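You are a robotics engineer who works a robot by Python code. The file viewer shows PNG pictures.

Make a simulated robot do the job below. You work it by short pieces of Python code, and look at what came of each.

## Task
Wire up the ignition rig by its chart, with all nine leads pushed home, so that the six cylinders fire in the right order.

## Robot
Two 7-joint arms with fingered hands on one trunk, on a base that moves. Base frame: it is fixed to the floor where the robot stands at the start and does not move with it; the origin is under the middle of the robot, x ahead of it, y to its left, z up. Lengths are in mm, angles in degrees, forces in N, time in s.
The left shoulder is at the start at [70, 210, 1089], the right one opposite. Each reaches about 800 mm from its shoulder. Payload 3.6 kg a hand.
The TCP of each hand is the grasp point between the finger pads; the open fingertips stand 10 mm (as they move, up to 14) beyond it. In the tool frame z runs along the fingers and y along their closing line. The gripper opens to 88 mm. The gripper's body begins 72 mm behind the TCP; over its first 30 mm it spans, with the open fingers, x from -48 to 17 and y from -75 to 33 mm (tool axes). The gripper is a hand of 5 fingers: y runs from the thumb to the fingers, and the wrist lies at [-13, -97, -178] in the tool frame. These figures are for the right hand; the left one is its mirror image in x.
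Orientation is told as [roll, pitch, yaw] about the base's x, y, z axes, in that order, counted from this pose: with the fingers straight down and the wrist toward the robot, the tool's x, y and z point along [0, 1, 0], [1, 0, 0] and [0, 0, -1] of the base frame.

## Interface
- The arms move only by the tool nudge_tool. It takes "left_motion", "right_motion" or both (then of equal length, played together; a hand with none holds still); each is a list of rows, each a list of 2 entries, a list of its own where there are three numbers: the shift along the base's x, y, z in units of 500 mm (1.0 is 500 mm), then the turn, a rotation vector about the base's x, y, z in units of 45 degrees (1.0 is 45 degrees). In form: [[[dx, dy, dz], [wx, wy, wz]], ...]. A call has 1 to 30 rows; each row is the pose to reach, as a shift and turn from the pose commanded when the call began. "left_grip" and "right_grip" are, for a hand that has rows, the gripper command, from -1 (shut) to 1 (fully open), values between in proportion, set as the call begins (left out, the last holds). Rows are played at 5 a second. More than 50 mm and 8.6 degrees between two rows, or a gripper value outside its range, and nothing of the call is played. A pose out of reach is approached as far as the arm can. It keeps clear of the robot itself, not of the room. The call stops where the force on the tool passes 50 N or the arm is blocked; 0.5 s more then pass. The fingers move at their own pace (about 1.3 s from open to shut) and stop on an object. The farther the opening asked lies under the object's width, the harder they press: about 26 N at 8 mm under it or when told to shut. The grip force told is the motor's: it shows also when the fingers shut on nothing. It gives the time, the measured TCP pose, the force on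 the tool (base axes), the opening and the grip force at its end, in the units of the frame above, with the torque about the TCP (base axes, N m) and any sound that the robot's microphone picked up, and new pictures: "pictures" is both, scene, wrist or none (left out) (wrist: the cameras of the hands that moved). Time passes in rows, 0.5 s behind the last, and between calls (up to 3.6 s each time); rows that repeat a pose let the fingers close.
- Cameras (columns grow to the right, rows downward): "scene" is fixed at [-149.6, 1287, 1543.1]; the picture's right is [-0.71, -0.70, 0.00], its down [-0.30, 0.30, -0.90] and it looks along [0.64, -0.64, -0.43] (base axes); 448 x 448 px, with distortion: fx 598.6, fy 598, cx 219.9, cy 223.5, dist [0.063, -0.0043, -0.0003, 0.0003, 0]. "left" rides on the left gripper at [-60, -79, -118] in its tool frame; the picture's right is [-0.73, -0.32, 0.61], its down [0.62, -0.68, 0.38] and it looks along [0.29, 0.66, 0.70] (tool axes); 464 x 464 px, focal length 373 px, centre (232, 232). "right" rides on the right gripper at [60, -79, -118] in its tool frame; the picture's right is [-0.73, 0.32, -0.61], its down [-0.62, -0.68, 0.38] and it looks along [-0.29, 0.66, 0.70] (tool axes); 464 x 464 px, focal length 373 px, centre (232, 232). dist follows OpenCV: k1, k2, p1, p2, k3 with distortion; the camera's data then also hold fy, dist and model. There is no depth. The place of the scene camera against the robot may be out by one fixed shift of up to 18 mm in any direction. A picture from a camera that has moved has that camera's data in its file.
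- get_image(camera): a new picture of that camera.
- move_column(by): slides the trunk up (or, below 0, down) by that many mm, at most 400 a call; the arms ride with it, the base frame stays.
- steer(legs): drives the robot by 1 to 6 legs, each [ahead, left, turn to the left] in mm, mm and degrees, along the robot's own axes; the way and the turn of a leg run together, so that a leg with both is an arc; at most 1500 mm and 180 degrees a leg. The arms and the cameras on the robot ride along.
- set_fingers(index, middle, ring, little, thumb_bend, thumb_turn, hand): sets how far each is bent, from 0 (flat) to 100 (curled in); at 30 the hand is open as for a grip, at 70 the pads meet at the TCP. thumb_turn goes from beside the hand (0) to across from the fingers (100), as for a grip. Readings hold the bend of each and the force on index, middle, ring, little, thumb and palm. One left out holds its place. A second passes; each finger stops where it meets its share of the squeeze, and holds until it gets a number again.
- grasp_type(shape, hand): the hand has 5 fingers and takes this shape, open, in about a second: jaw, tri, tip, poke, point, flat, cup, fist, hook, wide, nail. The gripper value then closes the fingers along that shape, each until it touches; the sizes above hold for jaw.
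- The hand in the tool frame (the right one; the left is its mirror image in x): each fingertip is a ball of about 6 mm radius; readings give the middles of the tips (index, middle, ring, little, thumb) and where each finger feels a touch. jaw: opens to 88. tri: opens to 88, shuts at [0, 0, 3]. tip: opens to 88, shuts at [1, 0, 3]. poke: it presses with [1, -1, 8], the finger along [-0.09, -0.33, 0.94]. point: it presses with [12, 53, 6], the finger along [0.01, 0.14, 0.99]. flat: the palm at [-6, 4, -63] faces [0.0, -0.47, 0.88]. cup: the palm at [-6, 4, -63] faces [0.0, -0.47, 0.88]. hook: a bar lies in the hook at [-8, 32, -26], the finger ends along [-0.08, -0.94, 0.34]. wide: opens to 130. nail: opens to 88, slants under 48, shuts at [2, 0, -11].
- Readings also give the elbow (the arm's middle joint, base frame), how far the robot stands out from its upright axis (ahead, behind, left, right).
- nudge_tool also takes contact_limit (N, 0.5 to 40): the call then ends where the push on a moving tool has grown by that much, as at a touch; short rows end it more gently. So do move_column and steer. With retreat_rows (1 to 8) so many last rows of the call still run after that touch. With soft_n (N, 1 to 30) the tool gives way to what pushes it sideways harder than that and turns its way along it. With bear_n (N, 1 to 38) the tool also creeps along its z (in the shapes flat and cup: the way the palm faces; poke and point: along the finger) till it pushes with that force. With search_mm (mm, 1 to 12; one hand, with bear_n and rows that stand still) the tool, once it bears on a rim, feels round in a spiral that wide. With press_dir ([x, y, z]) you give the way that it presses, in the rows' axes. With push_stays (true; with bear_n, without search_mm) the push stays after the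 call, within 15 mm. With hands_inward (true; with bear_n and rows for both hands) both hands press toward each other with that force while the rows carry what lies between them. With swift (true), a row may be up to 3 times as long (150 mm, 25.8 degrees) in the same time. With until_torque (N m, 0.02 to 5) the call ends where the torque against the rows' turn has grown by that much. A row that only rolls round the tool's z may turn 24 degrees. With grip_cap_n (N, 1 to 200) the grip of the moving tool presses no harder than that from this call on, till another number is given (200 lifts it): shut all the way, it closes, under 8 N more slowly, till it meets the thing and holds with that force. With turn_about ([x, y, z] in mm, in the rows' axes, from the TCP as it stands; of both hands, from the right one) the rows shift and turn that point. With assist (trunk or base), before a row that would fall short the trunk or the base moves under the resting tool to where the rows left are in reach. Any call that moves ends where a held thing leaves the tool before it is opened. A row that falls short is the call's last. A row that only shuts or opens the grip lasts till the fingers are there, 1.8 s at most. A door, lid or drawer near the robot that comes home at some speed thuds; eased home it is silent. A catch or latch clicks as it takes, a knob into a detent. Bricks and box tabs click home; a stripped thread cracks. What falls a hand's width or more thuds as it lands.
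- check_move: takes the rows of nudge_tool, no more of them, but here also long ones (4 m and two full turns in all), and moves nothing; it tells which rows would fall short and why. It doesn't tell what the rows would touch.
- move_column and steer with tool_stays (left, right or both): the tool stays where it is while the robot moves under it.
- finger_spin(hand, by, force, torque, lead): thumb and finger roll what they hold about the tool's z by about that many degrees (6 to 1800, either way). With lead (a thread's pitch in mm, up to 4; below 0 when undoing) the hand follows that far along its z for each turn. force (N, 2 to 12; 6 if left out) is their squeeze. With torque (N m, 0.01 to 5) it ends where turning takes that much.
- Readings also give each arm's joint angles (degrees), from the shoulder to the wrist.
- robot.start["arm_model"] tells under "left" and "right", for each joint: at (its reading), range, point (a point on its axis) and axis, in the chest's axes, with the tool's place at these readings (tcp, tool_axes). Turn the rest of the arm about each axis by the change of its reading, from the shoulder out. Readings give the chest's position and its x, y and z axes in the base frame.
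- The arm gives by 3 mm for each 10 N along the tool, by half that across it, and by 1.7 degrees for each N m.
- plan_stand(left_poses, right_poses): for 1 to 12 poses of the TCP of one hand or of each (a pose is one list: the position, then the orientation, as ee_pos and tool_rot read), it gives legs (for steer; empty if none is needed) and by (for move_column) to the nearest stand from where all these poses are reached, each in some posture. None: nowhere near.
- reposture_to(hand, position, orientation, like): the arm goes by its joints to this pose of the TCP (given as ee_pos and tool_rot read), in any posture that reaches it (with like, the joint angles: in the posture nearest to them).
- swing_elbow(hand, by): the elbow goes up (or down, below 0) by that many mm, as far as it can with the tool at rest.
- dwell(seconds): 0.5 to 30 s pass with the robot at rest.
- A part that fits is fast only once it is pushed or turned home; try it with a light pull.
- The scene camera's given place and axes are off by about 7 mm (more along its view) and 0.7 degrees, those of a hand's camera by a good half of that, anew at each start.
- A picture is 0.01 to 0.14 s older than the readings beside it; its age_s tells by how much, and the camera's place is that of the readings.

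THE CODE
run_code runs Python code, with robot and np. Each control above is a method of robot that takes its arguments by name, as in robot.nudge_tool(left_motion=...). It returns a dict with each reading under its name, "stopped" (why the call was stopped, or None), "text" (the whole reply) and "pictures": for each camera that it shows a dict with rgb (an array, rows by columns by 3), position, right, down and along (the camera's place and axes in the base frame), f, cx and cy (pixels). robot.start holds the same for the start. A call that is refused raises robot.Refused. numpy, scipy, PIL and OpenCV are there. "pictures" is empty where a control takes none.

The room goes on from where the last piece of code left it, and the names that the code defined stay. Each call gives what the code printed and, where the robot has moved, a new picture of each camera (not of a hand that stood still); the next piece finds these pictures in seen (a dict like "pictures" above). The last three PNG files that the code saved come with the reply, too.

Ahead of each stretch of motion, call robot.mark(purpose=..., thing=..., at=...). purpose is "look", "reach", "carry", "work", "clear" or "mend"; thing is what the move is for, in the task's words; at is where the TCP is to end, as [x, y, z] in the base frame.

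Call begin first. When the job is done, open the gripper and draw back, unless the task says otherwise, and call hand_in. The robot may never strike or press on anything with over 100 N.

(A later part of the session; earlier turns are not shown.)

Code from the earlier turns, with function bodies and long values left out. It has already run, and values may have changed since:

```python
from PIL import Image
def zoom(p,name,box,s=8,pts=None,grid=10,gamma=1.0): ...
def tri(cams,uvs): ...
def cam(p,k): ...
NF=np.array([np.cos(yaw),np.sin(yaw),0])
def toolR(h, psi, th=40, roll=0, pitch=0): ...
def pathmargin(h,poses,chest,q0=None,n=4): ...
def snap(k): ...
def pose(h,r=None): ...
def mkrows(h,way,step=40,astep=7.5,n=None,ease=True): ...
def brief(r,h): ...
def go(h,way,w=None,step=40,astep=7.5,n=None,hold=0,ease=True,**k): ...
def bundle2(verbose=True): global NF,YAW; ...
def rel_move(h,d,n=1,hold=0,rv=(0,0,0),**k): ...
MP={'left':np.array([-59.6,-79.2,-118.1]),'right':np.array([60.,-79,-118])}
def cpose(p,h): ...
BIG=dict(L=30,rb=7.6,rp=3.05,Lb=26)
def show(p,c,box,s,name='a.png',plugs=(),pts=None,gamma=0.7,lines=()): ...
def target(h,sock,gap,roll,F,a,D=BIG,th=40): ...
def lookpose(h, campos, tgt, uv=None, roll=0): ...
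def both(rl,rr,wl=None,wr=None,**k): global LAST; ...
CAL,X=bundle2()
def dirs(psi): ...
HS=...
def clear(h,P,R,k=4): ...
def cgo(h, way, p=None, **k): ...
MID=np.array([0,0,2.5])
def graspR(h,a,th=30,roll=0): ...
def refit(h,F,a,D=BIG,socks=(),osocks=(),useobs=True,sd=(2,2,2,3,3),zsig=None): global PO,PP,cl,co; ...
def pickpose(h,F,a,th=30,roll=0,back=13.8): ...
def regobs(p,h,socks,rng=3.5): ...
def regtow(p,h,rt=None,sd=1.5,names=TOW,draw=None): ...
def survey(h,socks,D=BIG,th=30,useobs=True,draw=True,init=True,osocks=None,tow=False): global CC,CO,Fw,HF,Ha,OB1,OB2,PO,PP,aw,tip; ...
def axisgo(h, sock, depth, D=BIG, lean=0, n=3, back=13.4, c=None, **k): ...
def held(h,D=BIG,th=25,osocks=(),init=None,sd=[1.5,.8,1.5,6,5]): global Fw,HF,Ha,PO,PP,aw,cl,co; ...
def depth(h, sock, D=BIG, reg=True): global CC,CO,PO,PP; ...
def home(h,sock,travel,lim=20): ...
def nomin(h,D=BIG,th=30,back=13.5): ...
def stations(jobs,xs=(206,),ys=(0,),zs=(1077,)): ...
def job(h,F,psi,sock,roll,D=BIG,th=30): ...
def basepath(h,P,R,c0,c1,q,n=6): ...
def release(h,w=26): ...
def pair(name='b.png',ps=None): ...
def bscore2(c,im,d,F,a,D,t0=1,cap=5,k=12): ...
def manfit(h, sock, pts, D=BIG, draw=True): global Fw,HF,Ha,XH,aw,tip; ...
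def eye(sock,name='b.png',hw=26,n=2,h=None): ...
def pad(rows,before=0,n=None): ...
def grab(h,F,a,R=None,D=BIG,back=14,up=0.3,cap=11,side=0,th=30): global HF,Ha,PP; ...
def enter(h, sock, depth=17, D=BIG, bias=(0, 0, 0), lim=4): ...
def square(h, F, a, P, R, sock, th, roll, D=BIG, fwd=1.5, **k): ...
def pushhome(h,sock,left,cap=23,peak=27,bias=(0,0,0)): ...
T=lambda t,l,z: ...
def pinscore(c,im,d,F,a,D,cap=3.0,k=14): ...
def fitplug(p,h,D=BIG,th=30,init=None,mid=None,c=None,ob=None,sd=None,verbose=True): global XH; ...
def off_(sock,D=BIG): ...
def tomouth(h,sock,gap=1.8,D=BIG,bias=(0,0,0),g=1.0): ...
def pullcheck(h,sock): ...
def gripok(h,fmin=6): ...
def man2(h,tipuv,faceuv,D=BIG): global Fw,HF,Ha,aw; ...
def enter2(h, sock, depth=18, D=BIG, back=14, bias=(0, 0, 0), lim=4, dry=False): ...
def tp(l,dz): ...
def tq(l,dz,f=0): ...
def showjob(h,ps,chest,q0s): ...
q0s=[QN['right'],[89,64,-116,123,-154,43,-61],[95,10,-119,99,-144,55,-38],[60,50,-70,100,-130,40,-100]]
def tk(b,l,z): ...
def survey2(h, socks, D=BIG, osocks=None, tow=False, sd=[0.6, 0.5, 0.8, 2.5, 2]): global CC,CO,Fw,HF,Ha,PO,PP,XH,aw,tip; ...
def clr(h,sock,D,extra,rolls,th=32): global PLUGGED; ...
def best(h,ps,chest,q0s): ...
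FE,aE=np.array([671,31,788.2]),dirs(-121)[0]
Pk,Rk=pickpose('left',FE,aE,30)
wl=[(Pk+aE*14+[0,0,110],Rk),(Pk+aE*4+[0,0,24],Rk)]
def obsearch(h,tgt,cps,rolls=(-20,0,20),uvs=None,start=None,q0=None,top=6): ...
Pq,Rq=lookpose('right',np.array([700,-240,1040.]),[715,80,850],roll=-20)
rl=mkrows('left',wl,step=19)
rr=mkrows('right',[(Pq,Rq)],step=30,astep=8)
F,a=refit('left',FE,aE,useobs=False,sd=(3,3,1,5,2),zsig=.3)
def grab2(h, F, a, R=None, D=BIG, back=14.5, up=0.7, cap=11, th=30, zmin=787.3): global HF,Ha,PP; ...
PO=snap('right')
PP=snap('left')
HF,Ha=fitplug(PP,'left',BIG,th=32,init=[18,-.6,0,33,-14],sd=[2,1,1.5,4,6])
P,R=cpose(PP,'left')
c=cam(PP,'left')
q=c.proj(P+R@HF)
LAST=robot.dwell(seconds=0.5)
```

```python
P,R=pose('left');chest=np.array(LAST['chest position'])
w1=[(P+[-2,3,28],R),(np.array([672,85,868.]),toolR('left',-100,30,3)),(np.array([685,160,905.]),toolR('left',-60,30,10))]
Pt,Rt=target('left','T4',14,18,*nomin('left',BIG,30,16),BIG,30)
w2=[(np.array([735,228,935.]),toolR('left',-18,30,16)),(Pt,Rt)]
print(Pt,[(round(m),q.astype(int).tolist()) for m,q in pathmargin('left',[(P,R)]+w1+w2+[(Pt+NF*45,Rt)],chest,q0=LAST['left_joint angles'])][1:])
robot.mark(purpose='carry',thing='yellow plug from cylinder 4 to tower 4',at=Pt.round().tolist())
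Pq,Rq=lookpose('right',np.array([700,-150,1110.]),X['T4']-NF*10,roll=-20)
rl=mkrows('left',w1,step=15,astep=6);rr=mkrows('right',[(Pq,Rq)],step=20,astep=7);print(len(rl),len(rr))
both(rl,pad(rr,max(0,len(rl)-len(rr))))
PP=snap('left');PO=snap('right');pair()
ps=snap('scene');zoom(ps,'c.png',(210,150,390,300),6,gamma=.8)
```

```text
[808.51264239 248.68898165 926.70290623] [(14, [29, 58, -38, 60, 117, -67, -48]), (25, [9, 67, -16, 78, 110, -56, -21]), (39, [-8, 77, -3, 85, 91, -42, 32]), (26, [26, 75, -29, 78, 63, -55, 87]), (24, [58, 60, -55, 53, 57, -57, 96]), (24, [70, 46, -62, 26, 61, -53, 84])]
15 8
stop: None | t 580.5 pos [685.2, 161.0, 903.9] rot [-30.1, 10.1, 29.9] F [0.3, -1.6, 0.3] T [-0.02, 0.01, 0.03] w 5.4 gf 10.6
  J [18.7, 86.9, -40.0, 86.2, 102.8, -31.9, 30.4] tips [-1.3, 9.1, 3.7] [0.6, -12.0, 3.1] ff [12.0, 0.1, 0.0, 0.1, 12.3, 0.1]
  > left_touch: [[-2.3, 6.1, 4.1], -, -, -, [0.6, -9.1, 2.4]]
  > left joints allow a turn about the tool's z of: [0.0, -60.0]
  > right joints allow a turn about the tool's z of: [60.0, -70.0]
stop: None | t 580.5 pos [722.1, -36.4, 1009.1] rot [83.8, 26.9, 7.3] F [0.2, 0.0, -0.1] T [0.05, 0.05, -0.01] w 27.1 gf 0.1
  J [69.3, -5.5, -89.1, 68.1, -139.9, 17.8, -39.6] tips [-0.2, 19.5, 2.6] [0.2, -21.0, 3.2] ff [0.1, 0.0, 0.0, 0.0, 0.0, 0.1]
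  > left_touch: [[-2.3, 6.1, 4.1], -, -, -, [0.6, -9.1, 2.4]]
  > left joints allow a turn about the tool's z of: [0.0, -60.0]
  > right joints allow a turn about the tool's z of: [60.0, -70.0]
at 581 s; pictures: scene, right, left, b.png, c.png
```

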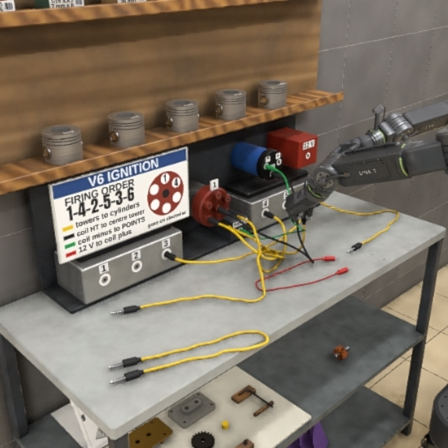

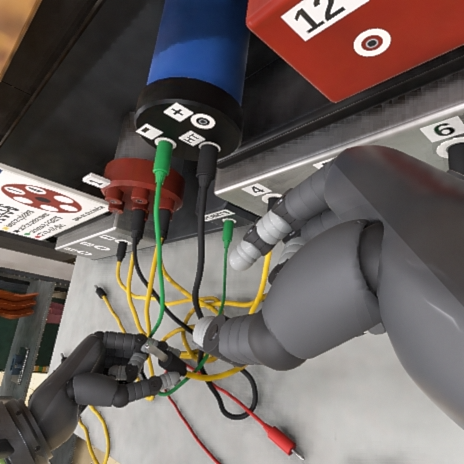

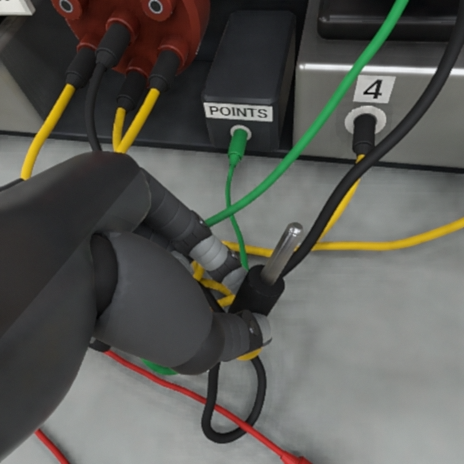

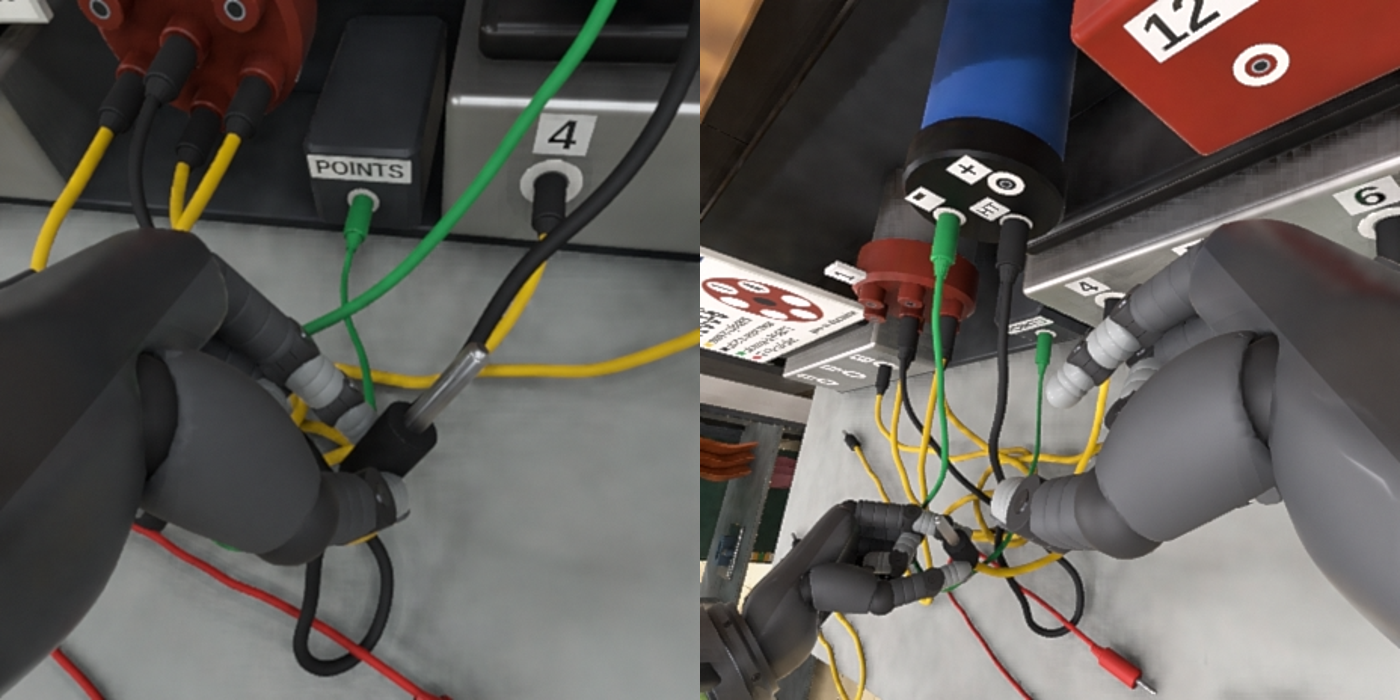

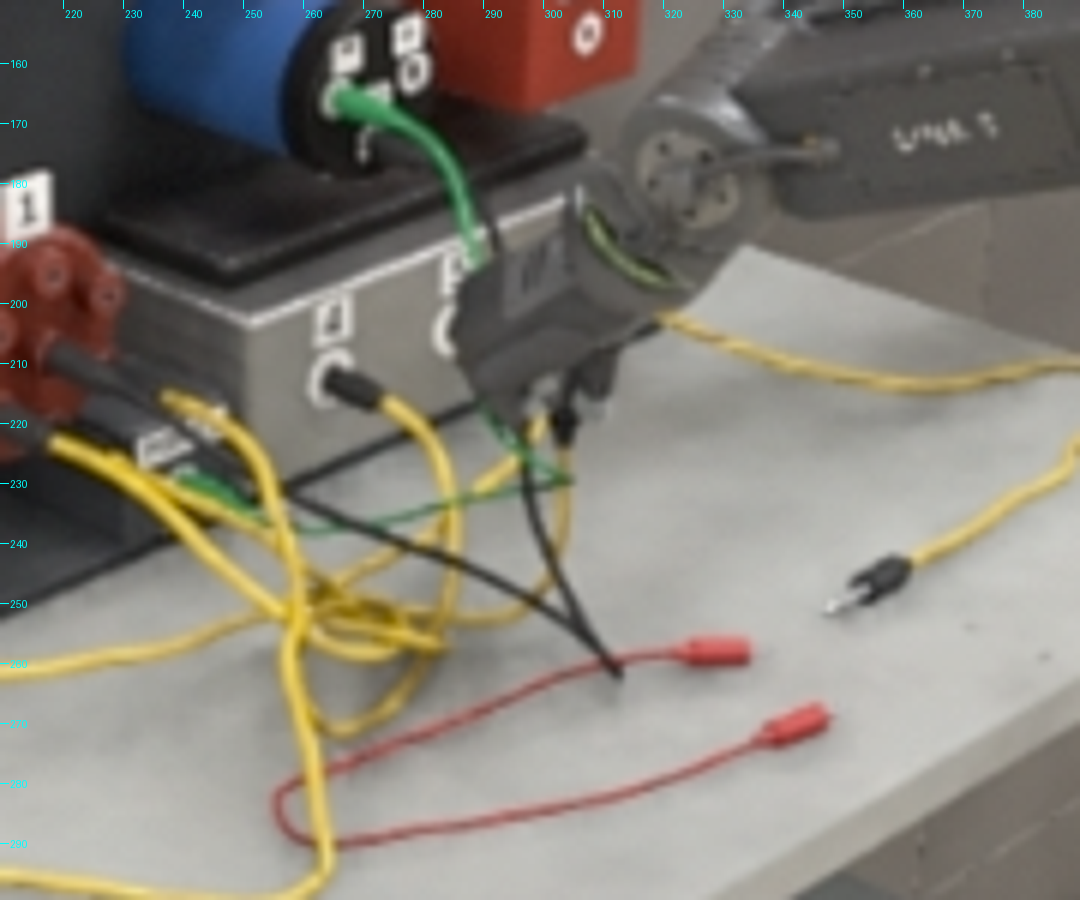

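```python
HF,Ha=fitplug(PP,'left',BIG,th=-30,init=[16,-1,0,-30,-5],sd=[2,1,2,12,8])
P,R=cpose(PP,'left');c=cam(PP,'left');q=c.proj(P+R@HF);_=show(PP,c,(q[0]-95,q[1]-80,q[0]+85,q[1]+70),5,'a.png',plugs=[(P+R@HF,R@Ha,BIG)],gamma=.7)
aw=R@Ha;print(np.degrees(np.arctan2(aw[1],aw[0])),np.degrees(np.arcsin(aw[2])))
for roll in (-5,5):
    Pt,Rt=target('left','T4',14,roll,*nomin('left',BIG,30,16),BIG,30)
    print(roll,clear('left',Pt+NF*47,Rt),[(round(m),q.astype(int).tolist()) for m,q in pathmargin('left',[pose('left'),(np.array([750,270,965.]),toolR('left',-10,30,5)),(Pt,Rt),(Pt+NF*47,Rt)],np.array(LAST['chest position']),q0=LAST['left_joint angles'])][1:])
```

```text
plug fit [behind,dy,dn,tilt,yaw] [ 17.2  -1.6   1.5 -25.4  -7.3] score [116.4]
-58.578015561727454 55.65925297753311
-5 [(11, 'pip1', 'tow'), (25, 'pip2', 'plugTC'), (25, 'pip2', 'tow'), (27, 'pip3', 'plugTC')] [(24, [37, 75, -38, 77, 48, -57, 98]), (18, [46, 59, -46, 68, 22, -63, 111]), (22, [53, 47, -41, 50, 16, -59, 102])]
5 [(11, 'pip1', 'tow'), (20, 'pip2', 'plugTC'), (23, 'pip3', 'plugTC'), (24, 'pip4', 'plugTC')] [(24, [37, 75, -38, 77, 48, -57, 98]), (22, [52, 61, -52, 63, 38, -59, 107]), (26, [62, 50, -56, 43, 37, -55, 99])]
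at 581 s; pictures: a.png
```

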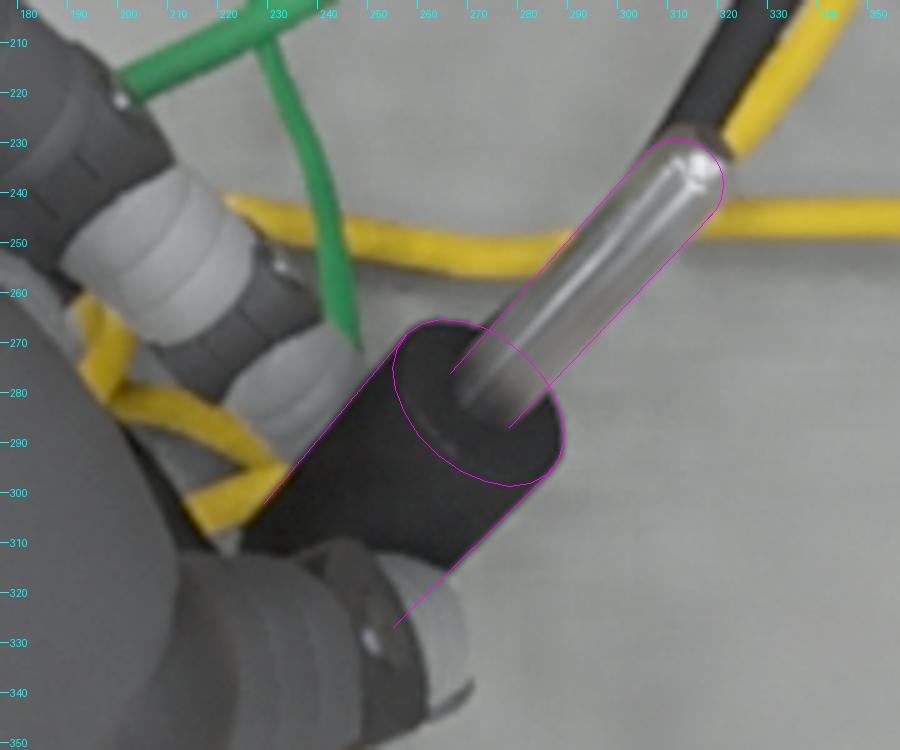

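```python
Rt=toolR('left',YAW,30,3)
w2=[(np.array([728,228,940.]),toolR('left',-22,30,6)),(np.array([778,256,945.]),toolR('left',-6,30,3)),(np.array([806,246,915.]),Rt)]
go('left',w2,step=13,astep=6)
PP=snap('left');PO=snap('right');pair()
ps=snap('scene');zoom(ps,'c.png',(190,150,370,300),6,gamma=.8)
```

```text
stop: None | t 588.8 pos [805.9, 245.5, 915.8] rot [-29.9, 2.9, 87.5] F [-2.6, -1.3, -1.3] T [-0.09, 0.07, 0.02] w 5.6 gf 11.3
  J [43.7, 58.2, -39.3, 65.2, 29.3, -61.7, 105.4] tips [-1.3, 9.1, 3.7] [0.6, -12.0, 3.1] ff [12.6, 0.0, 0.1, 0.1, 14.1, 0.0]
  > left_touch: [[-0.8, 7.3, 3.5], -, -, -, [1.6, -8.6, 2.9]]
  > left joints allow a turn about the tool's z of: [60.0, -50.0]
at 590 s; pictures: scene, left, b.png, c.png
```

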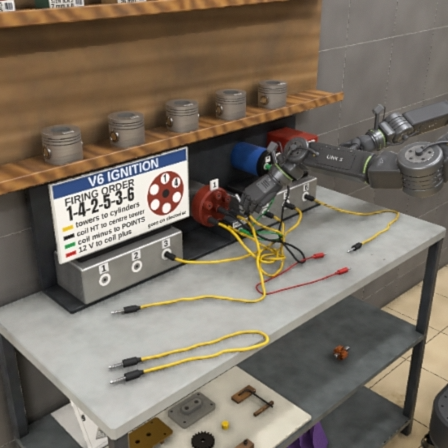

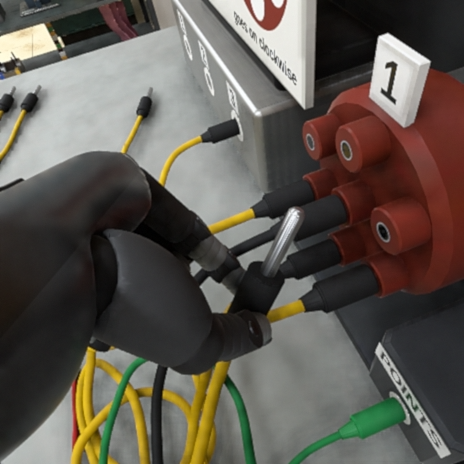

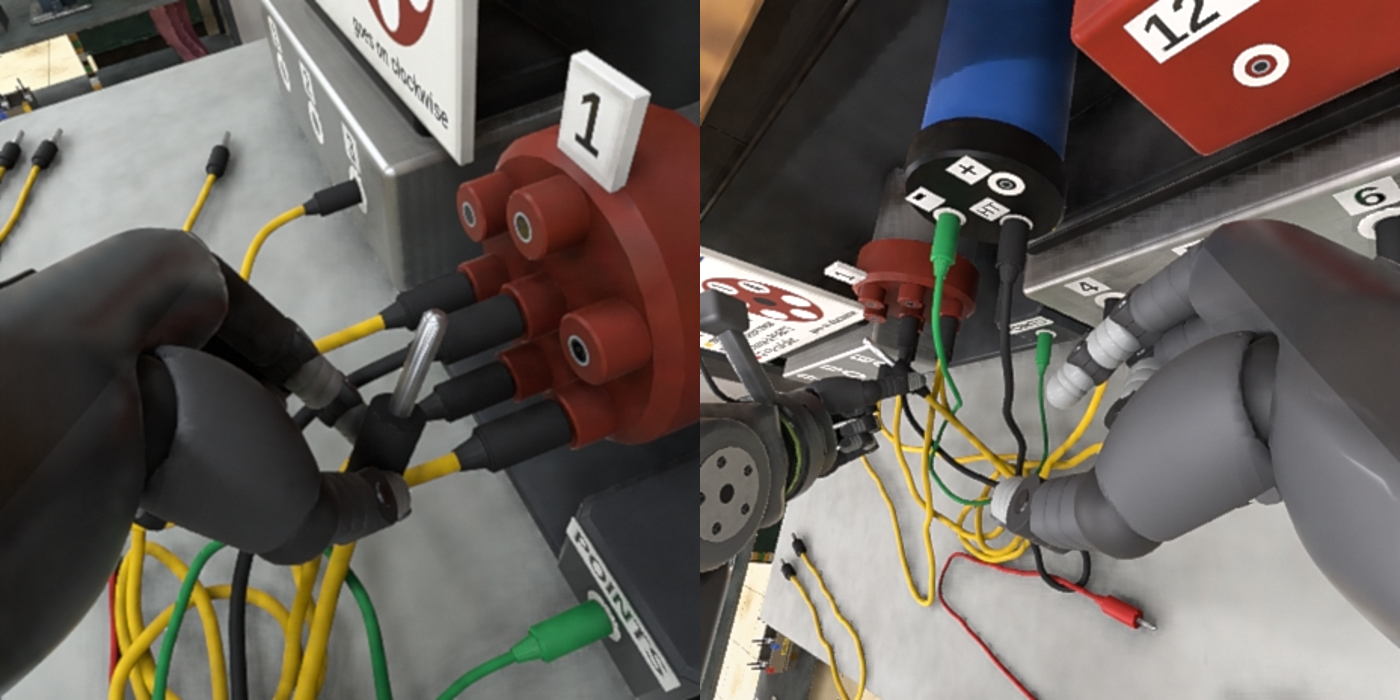

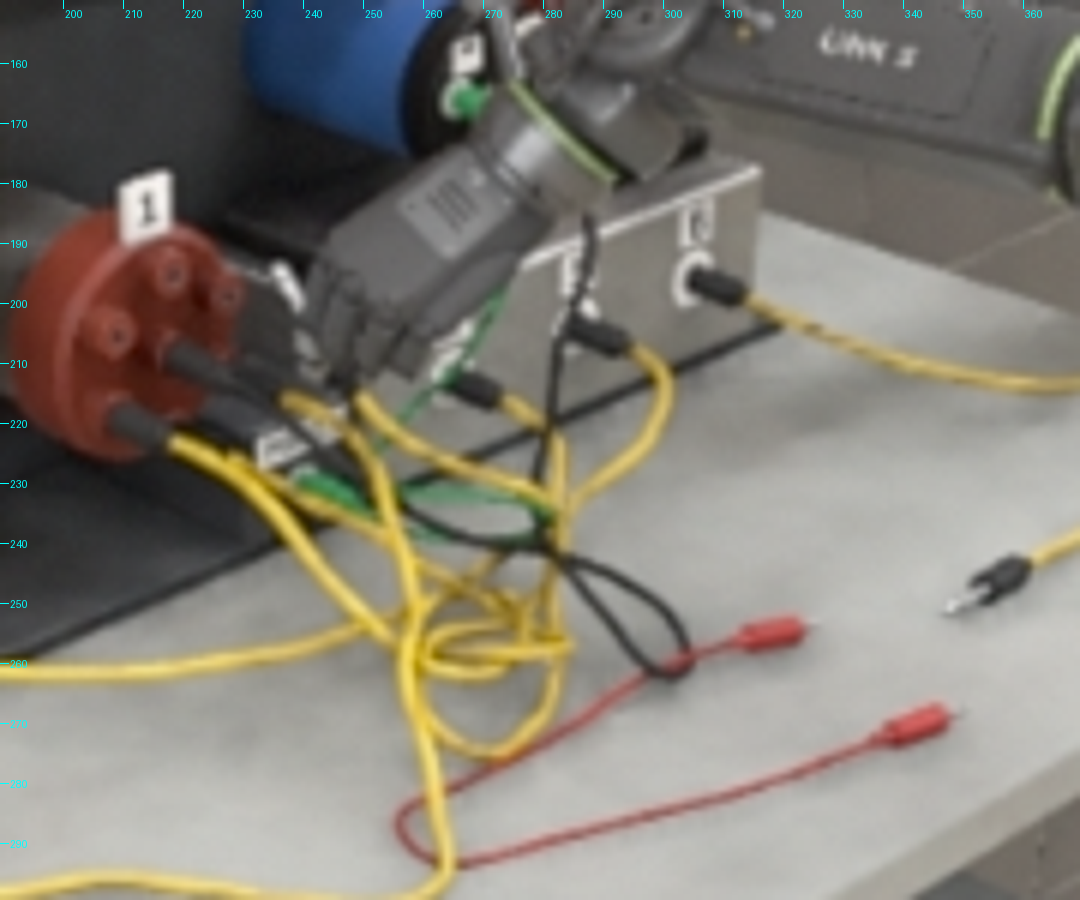

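```python
HF,Ha=fitplug(PP,'left',BIG,th=-25,init=[17,-1.5,1.5,-25,-2],sd=[2,1,2,8,8])
P,R=cpose(PP,'left');aw=R@Ha;print(np.degrees(np.arctan2(aw[1],aw[0])),np.degrees(np.arcsin(aw[2])))
zoom(PO,'a.png',(100,220,300,420),5,gamma=.8);zoom(PP,'b.png',(40,300,300,464),5,gamma=.7)
zoom(ps,'c.png',(235,200,325,285),12,gamma=.8)
```

```text
plug fit [behind,dy,dn,tilt,yaw] [ 17.   -1.2   1.4 -29.3   9.8] score [123.2]
20.55972504393419 56.895075154117976
at 590 s; pictures: a.png, b.png, c.png
```

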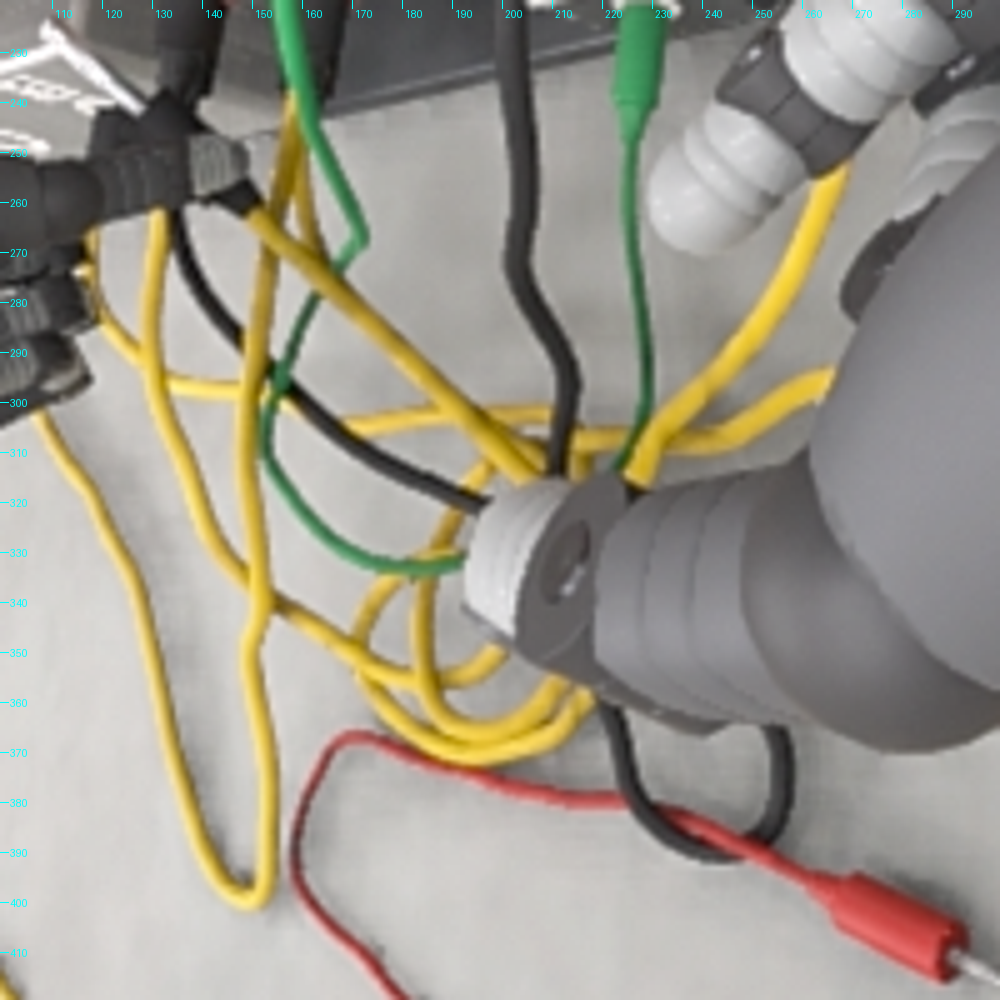

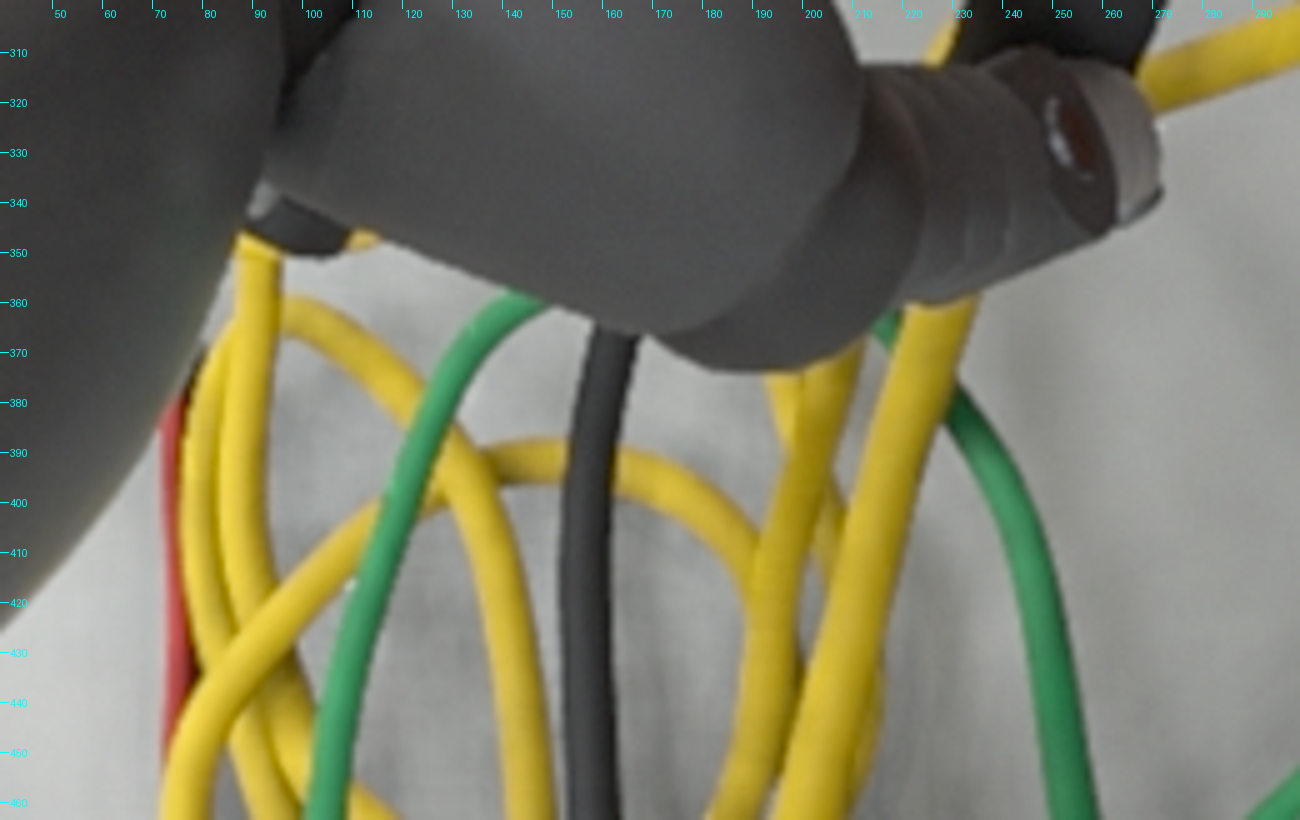

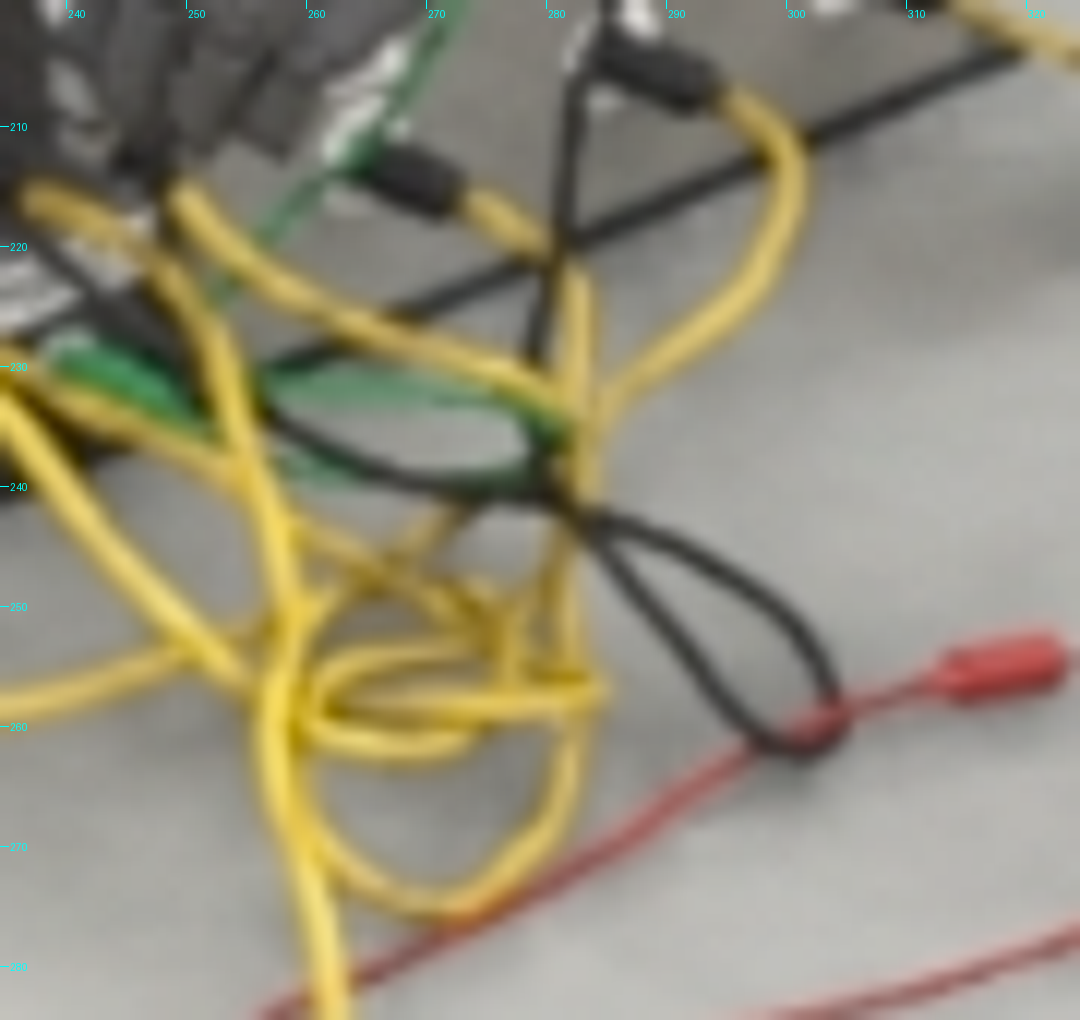

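```python
cs=cam(ps,'scene');co=regobs(PO,'right',['PL','V12'])[0];cl=cam(PP,'left')
for s_,r_ in (((280,233),(208,313)),((264,227),(178,287)),((250,216),(151,262))): print(tri([cs,co],[s_,r_]).round())
print(HS)
chest=np.array(LAST['chest position'])
for th,roll in ((50,-40),(58,-42),(65,-45)):
    Pt,Rt=target('left','T4',14,roll,*nomin('left',BIG,th,17),BIG,th)
    o=pathmargin('left',[pose('left'),(Pt,Rt),(Pt+NF*47,Rt)],chest,q0=LAST['left_joint angles'])
    print(th,roll,'cam',(Pt+NF*47+Rt@MP['left']).round(),clear('left',Pt+NF*47,Rt),[(round(m),q.astype(int).tolist()) for m,q in o][1:])
print('right picks')
for ch in ([206,450,1206],[206,640,1206],[260,550,1280]):
  for th in (10,30):
    print(ch,th,[(psi,best('right',[pickpose('right',np.array([715,45,788.2]),dirs(psi)[0],th)],ch,q0s)[0]) for psi in (-20,-45,-70,-95)])
```

```text
right joint shift [ 0.75 -0.55] {'PL': np.float64(2.64), 'V12': np.float64(0.68)}
[740. 183. 846.]
[768. 218. 867.]
[796. 240. 897.]
{'cam': ([60, -79, -118], 21), 'brk': ([33, -90, -134], 13), 'wrist': ([-13, -97, -178], 48), 'flange': ([-13, -55, -122], 42), 'palm1': ([-5, -10, -85], 25), 'palm2': ([-30, -10, -85], 20), 'k1': ([8, 32, -55], 11), 'k4': ([-38, 28, -55], 11), 'k3': ([-23, 32, -55], 11), 'pip1': ([8, 31, -24], 8), 'pip2': ([-8, 31, -24], 8), 'pip3': ([-22, 25, -30], 8), 'pip4': ([-36, 20, -38], 8), 'th1': ([0, -30, -60], 17), 'th2': ([0, -35, -35], 10)}
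50 -40 cam [796. 109. 968.] [(-10, 'cam', 'plugMI'), (12, 'cam', 'plugHT'), (24, 'pip1', 'tow'), (24, 'pip4', 'plugTC')] [(49, [17, 27, 10, 70, -62, -32, 119]), (42, [30, 19, 20, 55, -82, -23, 124])]
58 -42 cam [779. 114. 957.] [(10, 'cam', 'plugMI'), (17, 'pip4', 'plugTC'), (20, 'cam', 'plugHT'), (25, 'pip3', 'plugTC')] [(32, [16, 25, 16, 67, -84, -22, 140]), (20, [27, 30, 1, 52, -87, -28, 152])]
65 -45 cam [766. 119. 943.] [(12, 'pip4', 'plugTC'), (22, 'pip3', 'plugTC'), (24, 'k4', 'plugTC'), (28, 'pip1', 'tow')] [(3, [15, 38, -4, 61, -90, -33, 169]), (-1, [27, 35, -10, 48, -95, -33, 172])]
right picks
[206, 450, 1206] 10 [(-20, 3), (-45, 0), (-70, -1), (-95, -1)]
[206, 450, 1206] 30 [(-20, 2), (-45, 0), (-70, -1), (-95, -1)]
[206, 640, 1206] 10 [(-20, 16), (-45, 6), (-70, -1), (-95, -1)]
[206, 640, 1206] 30 [(-20, 20), (-45, 9), (-70, -1), (-95, -1)]
[260, 550, 1280] 10 [(-20, 13), (-45, 7), (-70, 0), (-95, -1)]
[260, 550, 1280] 30 [(-20, 13), (-45, 6), (-70, 1), (-95, -1)]
at 590 s; pictures: none, as the robot has not moved
```

```python
def tcp_at(M,R): return np.array(M,float)-R@MID
Ra,Rb,Rc_=toolR('left',YAW+3,45,-20),toolR('left',YAW,63,-41),toolR('left',YAW,49,-43)
w3=[(tcp_at([785,268,938],Ra),Ra),(tcp_at([785,272,938],Rb),Rb),(tcp_at([808,238,916],Rc_),Rc_)]
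print([(round(m),q.astype(int).tolist()) for m,q in pathmargin('left',[pose('left')]+w3,chest,q0=LAST['left_joint angles'])][1:])
for P_,R_ in w3: print(clear('left',P_,R_,3))
rows=mkrows('left',w3,step=10,astep=5);print(len(rows));print(robot.check_move(left_motion=rows)['text'].split('\n')[0])
```

```text
[(28, [16, 42, 2, 79, -18, -53, 107]), (36, [22, 13, 44, 69, -52, 5, 88]), (21, [36, -2, 59, 69, -54, 3, 57])]
[(64, 'pip2', 'plugTC'), (65, 'pip1', 'plugTC'), (67, 'cam', 'plugMI')]
[(60, 'th2', 'plugT2'), (65, 'th2', 'plugTC'), (66, 'pip2', 'plugTC')]
[(32, 'cam', 'plugHT'), (35, 'cam', 'plugMI'), (43, 'pip2', 'plugTC')]
18
every row is in reach
at 593 s; pictures: scene
```

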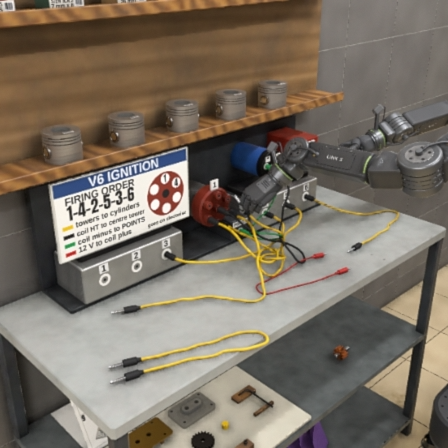

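```python
robot.mark(purpose='carry',thing='yellow plug to tower 4: turn the pinch across the pull of its cord',at=w3[-1][0].round().tolist())
go('left',w3[:2],step=10,astep=5)
print(LAST['left_elbow'],LAST['right_elbow'])
PP=snap('left');PO=snap('right');pair()
ps=snap('scene');zoom(ps,'c.png',(190,150,370,300),6,gamma=.8)
```

```text
stop: None | t 596.6 pos [782.4, 270.5, 938.1] rot [-63.0, -41.1, 87.8] F [-1.7, -1.8, -2.0] T [-0.12, -0.02, 0.09] w 4.2 gf 10.5
  J [22.2, 61.9, -43.3, 69.5, -52.8, -51.7, 172.5] tips [-1.3, 9.1, 3.7] [-1.1, -14.0, 2.9] ff [12.3, 0.0, 0.0, 0.1, 14.5, 0.0]
  > left_touch: [[-2.8, 5.3, 3.8], -, -, -, [0.3, -10.9, 3.5]]
  > left joints allow a turn about the tool's z of: [10.0, -160.0]
[353.4, 125.3, 1061.9] [554.0, -498.2, 1096.6]
at 598 s; pictures: scene, left, b.png, c.png
```

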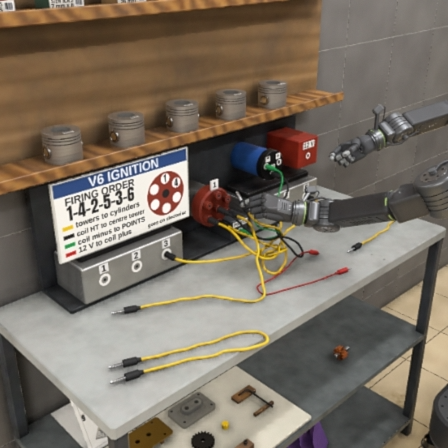

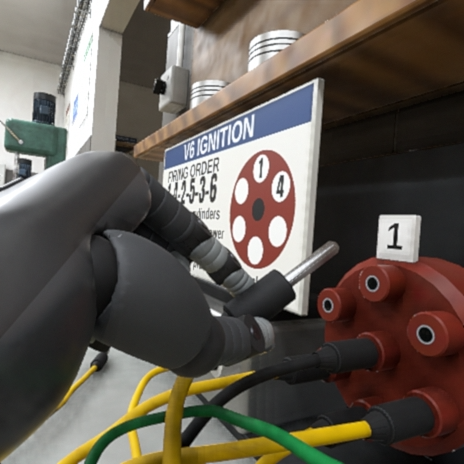

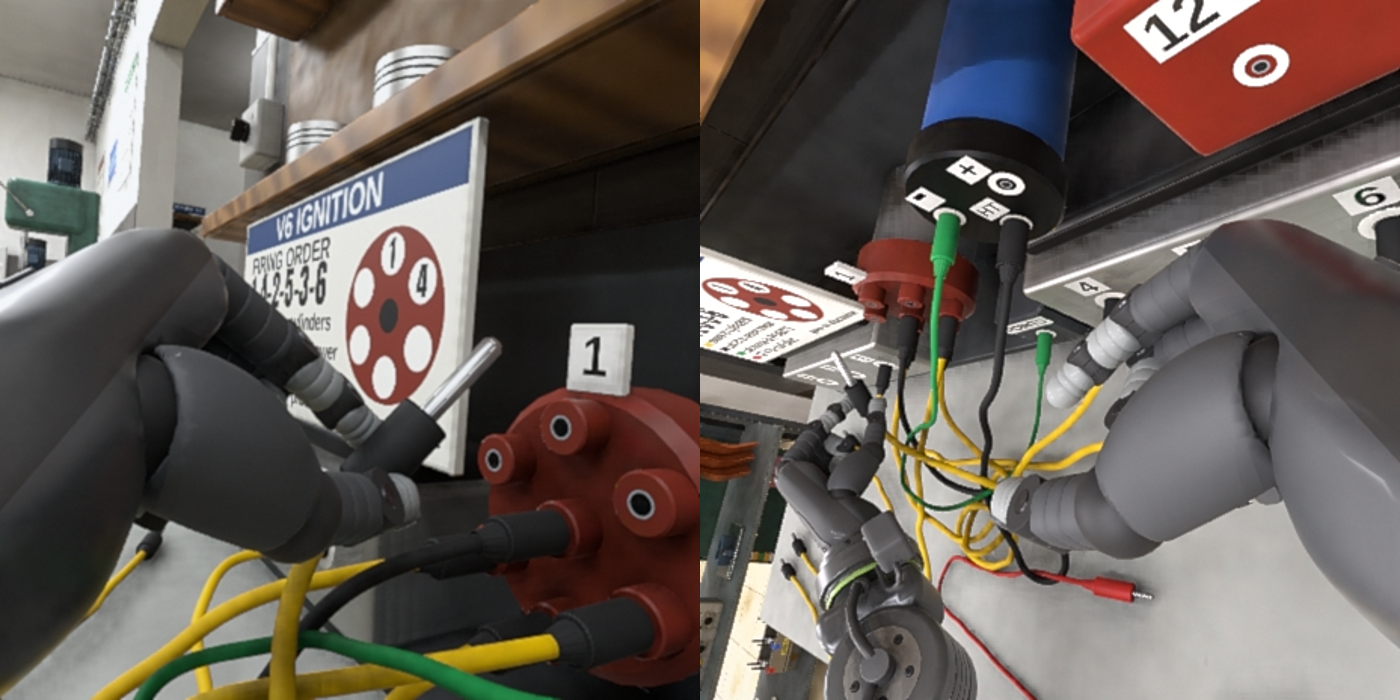

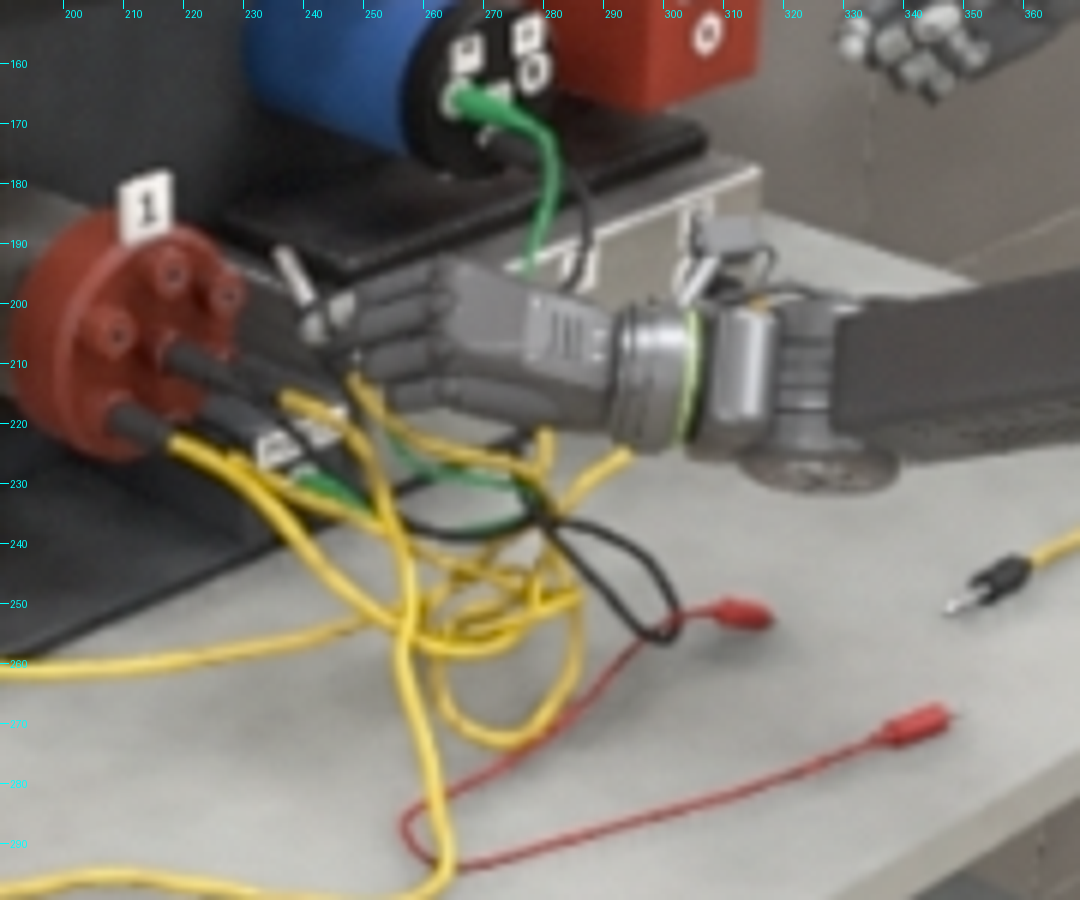

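```python
cl=cam(PP,'left');co=regobs(PO,'right',['PL','V12'])[0]
HF,Ha=fitplug(PP,'left',BIG,th=30,init=[17,-2.5,1.5,30,15],sd=[2,1,2,12,8])
P,R=cpose(PP,'left');aw=R@Ha;Fw=P+R@HF;print('hdg',np.degrees(np.arctan2(aw[1],aw[0])),'pitch',np.degrees(np.arcsin(aw[2])))
q=cl.proj(Fw);a1=show(PP,cl,(q[0]-70,q[1]-70,q[0]+80,q[1]+70),4,None,plugs=[(Fw,aw,BIG)],gamma=.7)
q=co.proj(Fw);a2=show(PO,co,(q[0]-35,q[1]-35,q[0]+35,q[1]+35),8,None,plugs=[(Fw,aw,BIG)],gamma=.7)
W=Image.new('RGB',(a1.width+a2.width,a1.height));W.paste(a1,(0,0));W.paste(a2,(a1.width,0));W.save('a.png')
```

```text
right joint shift [ 0.85 -0.6 ] {'PL': np.float64(2.64), 'V12': np.float64(0.68)}
plug fit [behind,dy,dn,tilt,yaw] [18.5 -2.3  2.2 14.  19.1] score [124.5]
hdg -21.868961774996862 pitch 48.77660489907353
at 598 s; pictures: a.png
```

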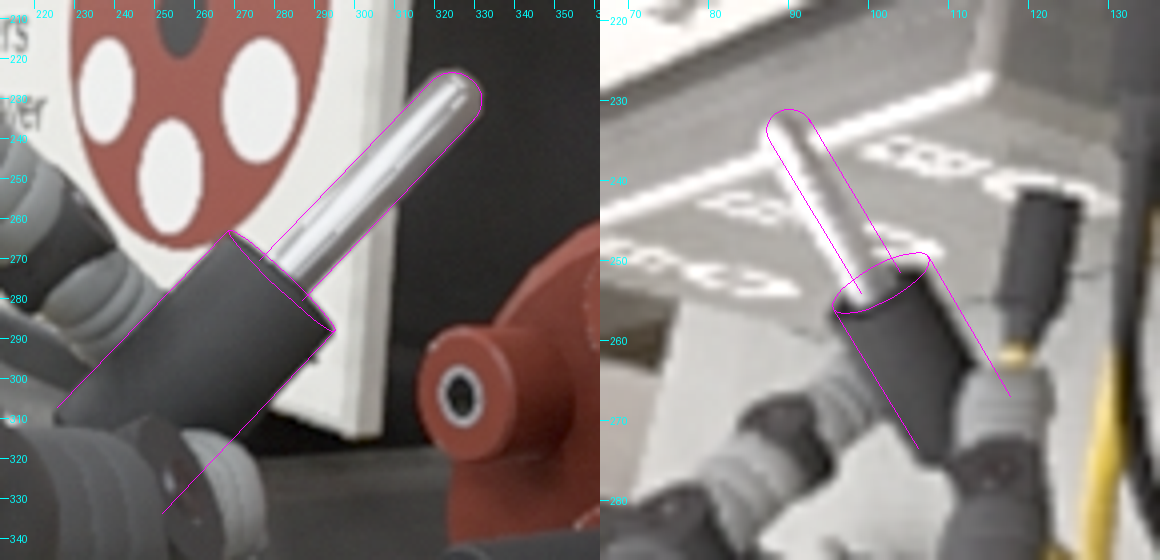

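```python
Rc_=toolR('left',YAW,41,-45)
go('left',[(tcp_at([808,240,920],Rc_),Rc_)],step=9,astep=4.5)
PP=snap('left');PO=snap('right');cl=cam(PP,'left');co=regobs(PO,'right',['PL','V12'])[0]
def look_held(h,init,sd=[2,1,2,12,8],D=BIG):
    global HF,Ha,Fw,aw
    HF,Ha=fitplug(PP,h,D,th=init[3],init=init,sd=sd)
    P,R=cpose(PP,h);aw=R@Ha;Fw=P+R@HF;print('hdg %.1f pitch %.1f'%(np.degrees(np.arctan2(aw[1],aw[0])),np.degrees(np.arcsin(aw[2]))),'tip',(Fw+aw*D['L']).round(1))
    q=cl.proj(Fw);a1=show(PP,cl,(q[0]-70,q[1]-75,q[0]+100,q[1]+65),4,None,plugs=[(Fw,aw,D)],gamma=.7)
    q=co.proj(Fw);a2=show(PO,co,(q[0]-35,q[1]-40,q[0]+35,q[1]+30),8,None,plugs=[(Fw,aw,D)],gamma=.7)
    W=Image.new('RGB',(a1.width+a2.width,a1.height));W.paste(a1,(0,0));W.paste(a2,(a1.width,0));W.save('a.png')
look_held('left',[18.5,-2.3,2.2,22,17]);pair()
```

```text
stop: None | t 602.7 pos [806.3, 239.6, 921.5] rot [-41.0, -44.6, 87.3] F [-0.2, -1.8, -1.1] T [0.0, -0.07, 0.01] w 6.4 gf 11.0
  J [30.7, 52.4, -43.6, 70.1, -36.1, -64.2, 135.5] tips [-1.3, 9.1, 3.7] [0.6, -13.6, 2.7] ff [11.2, 0.1, 0.1, 0.0, 12.2, 0.0]
  > left_touch: [[-0.6, 5.5, 4.4], -, -, -, [2.7, -9.8, 2.4]]
  > left joints allow a turn about the tool's z of: [110.0, -260.0]
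right joint shift [ 0.7 -0.4] {'PL': np.float64(2.64), 'V12': np.float64(0.73)}
plug fit [behind,dy,dn,tilt,yaw] [22.4  0.2 -1.3 26.5 -3.8] score [55.8]
hdg -15.8 pitch 7.5 tip [857.7 226.2 928.8]
at 603 s; pictures: scene, left, a.png, b.png
```

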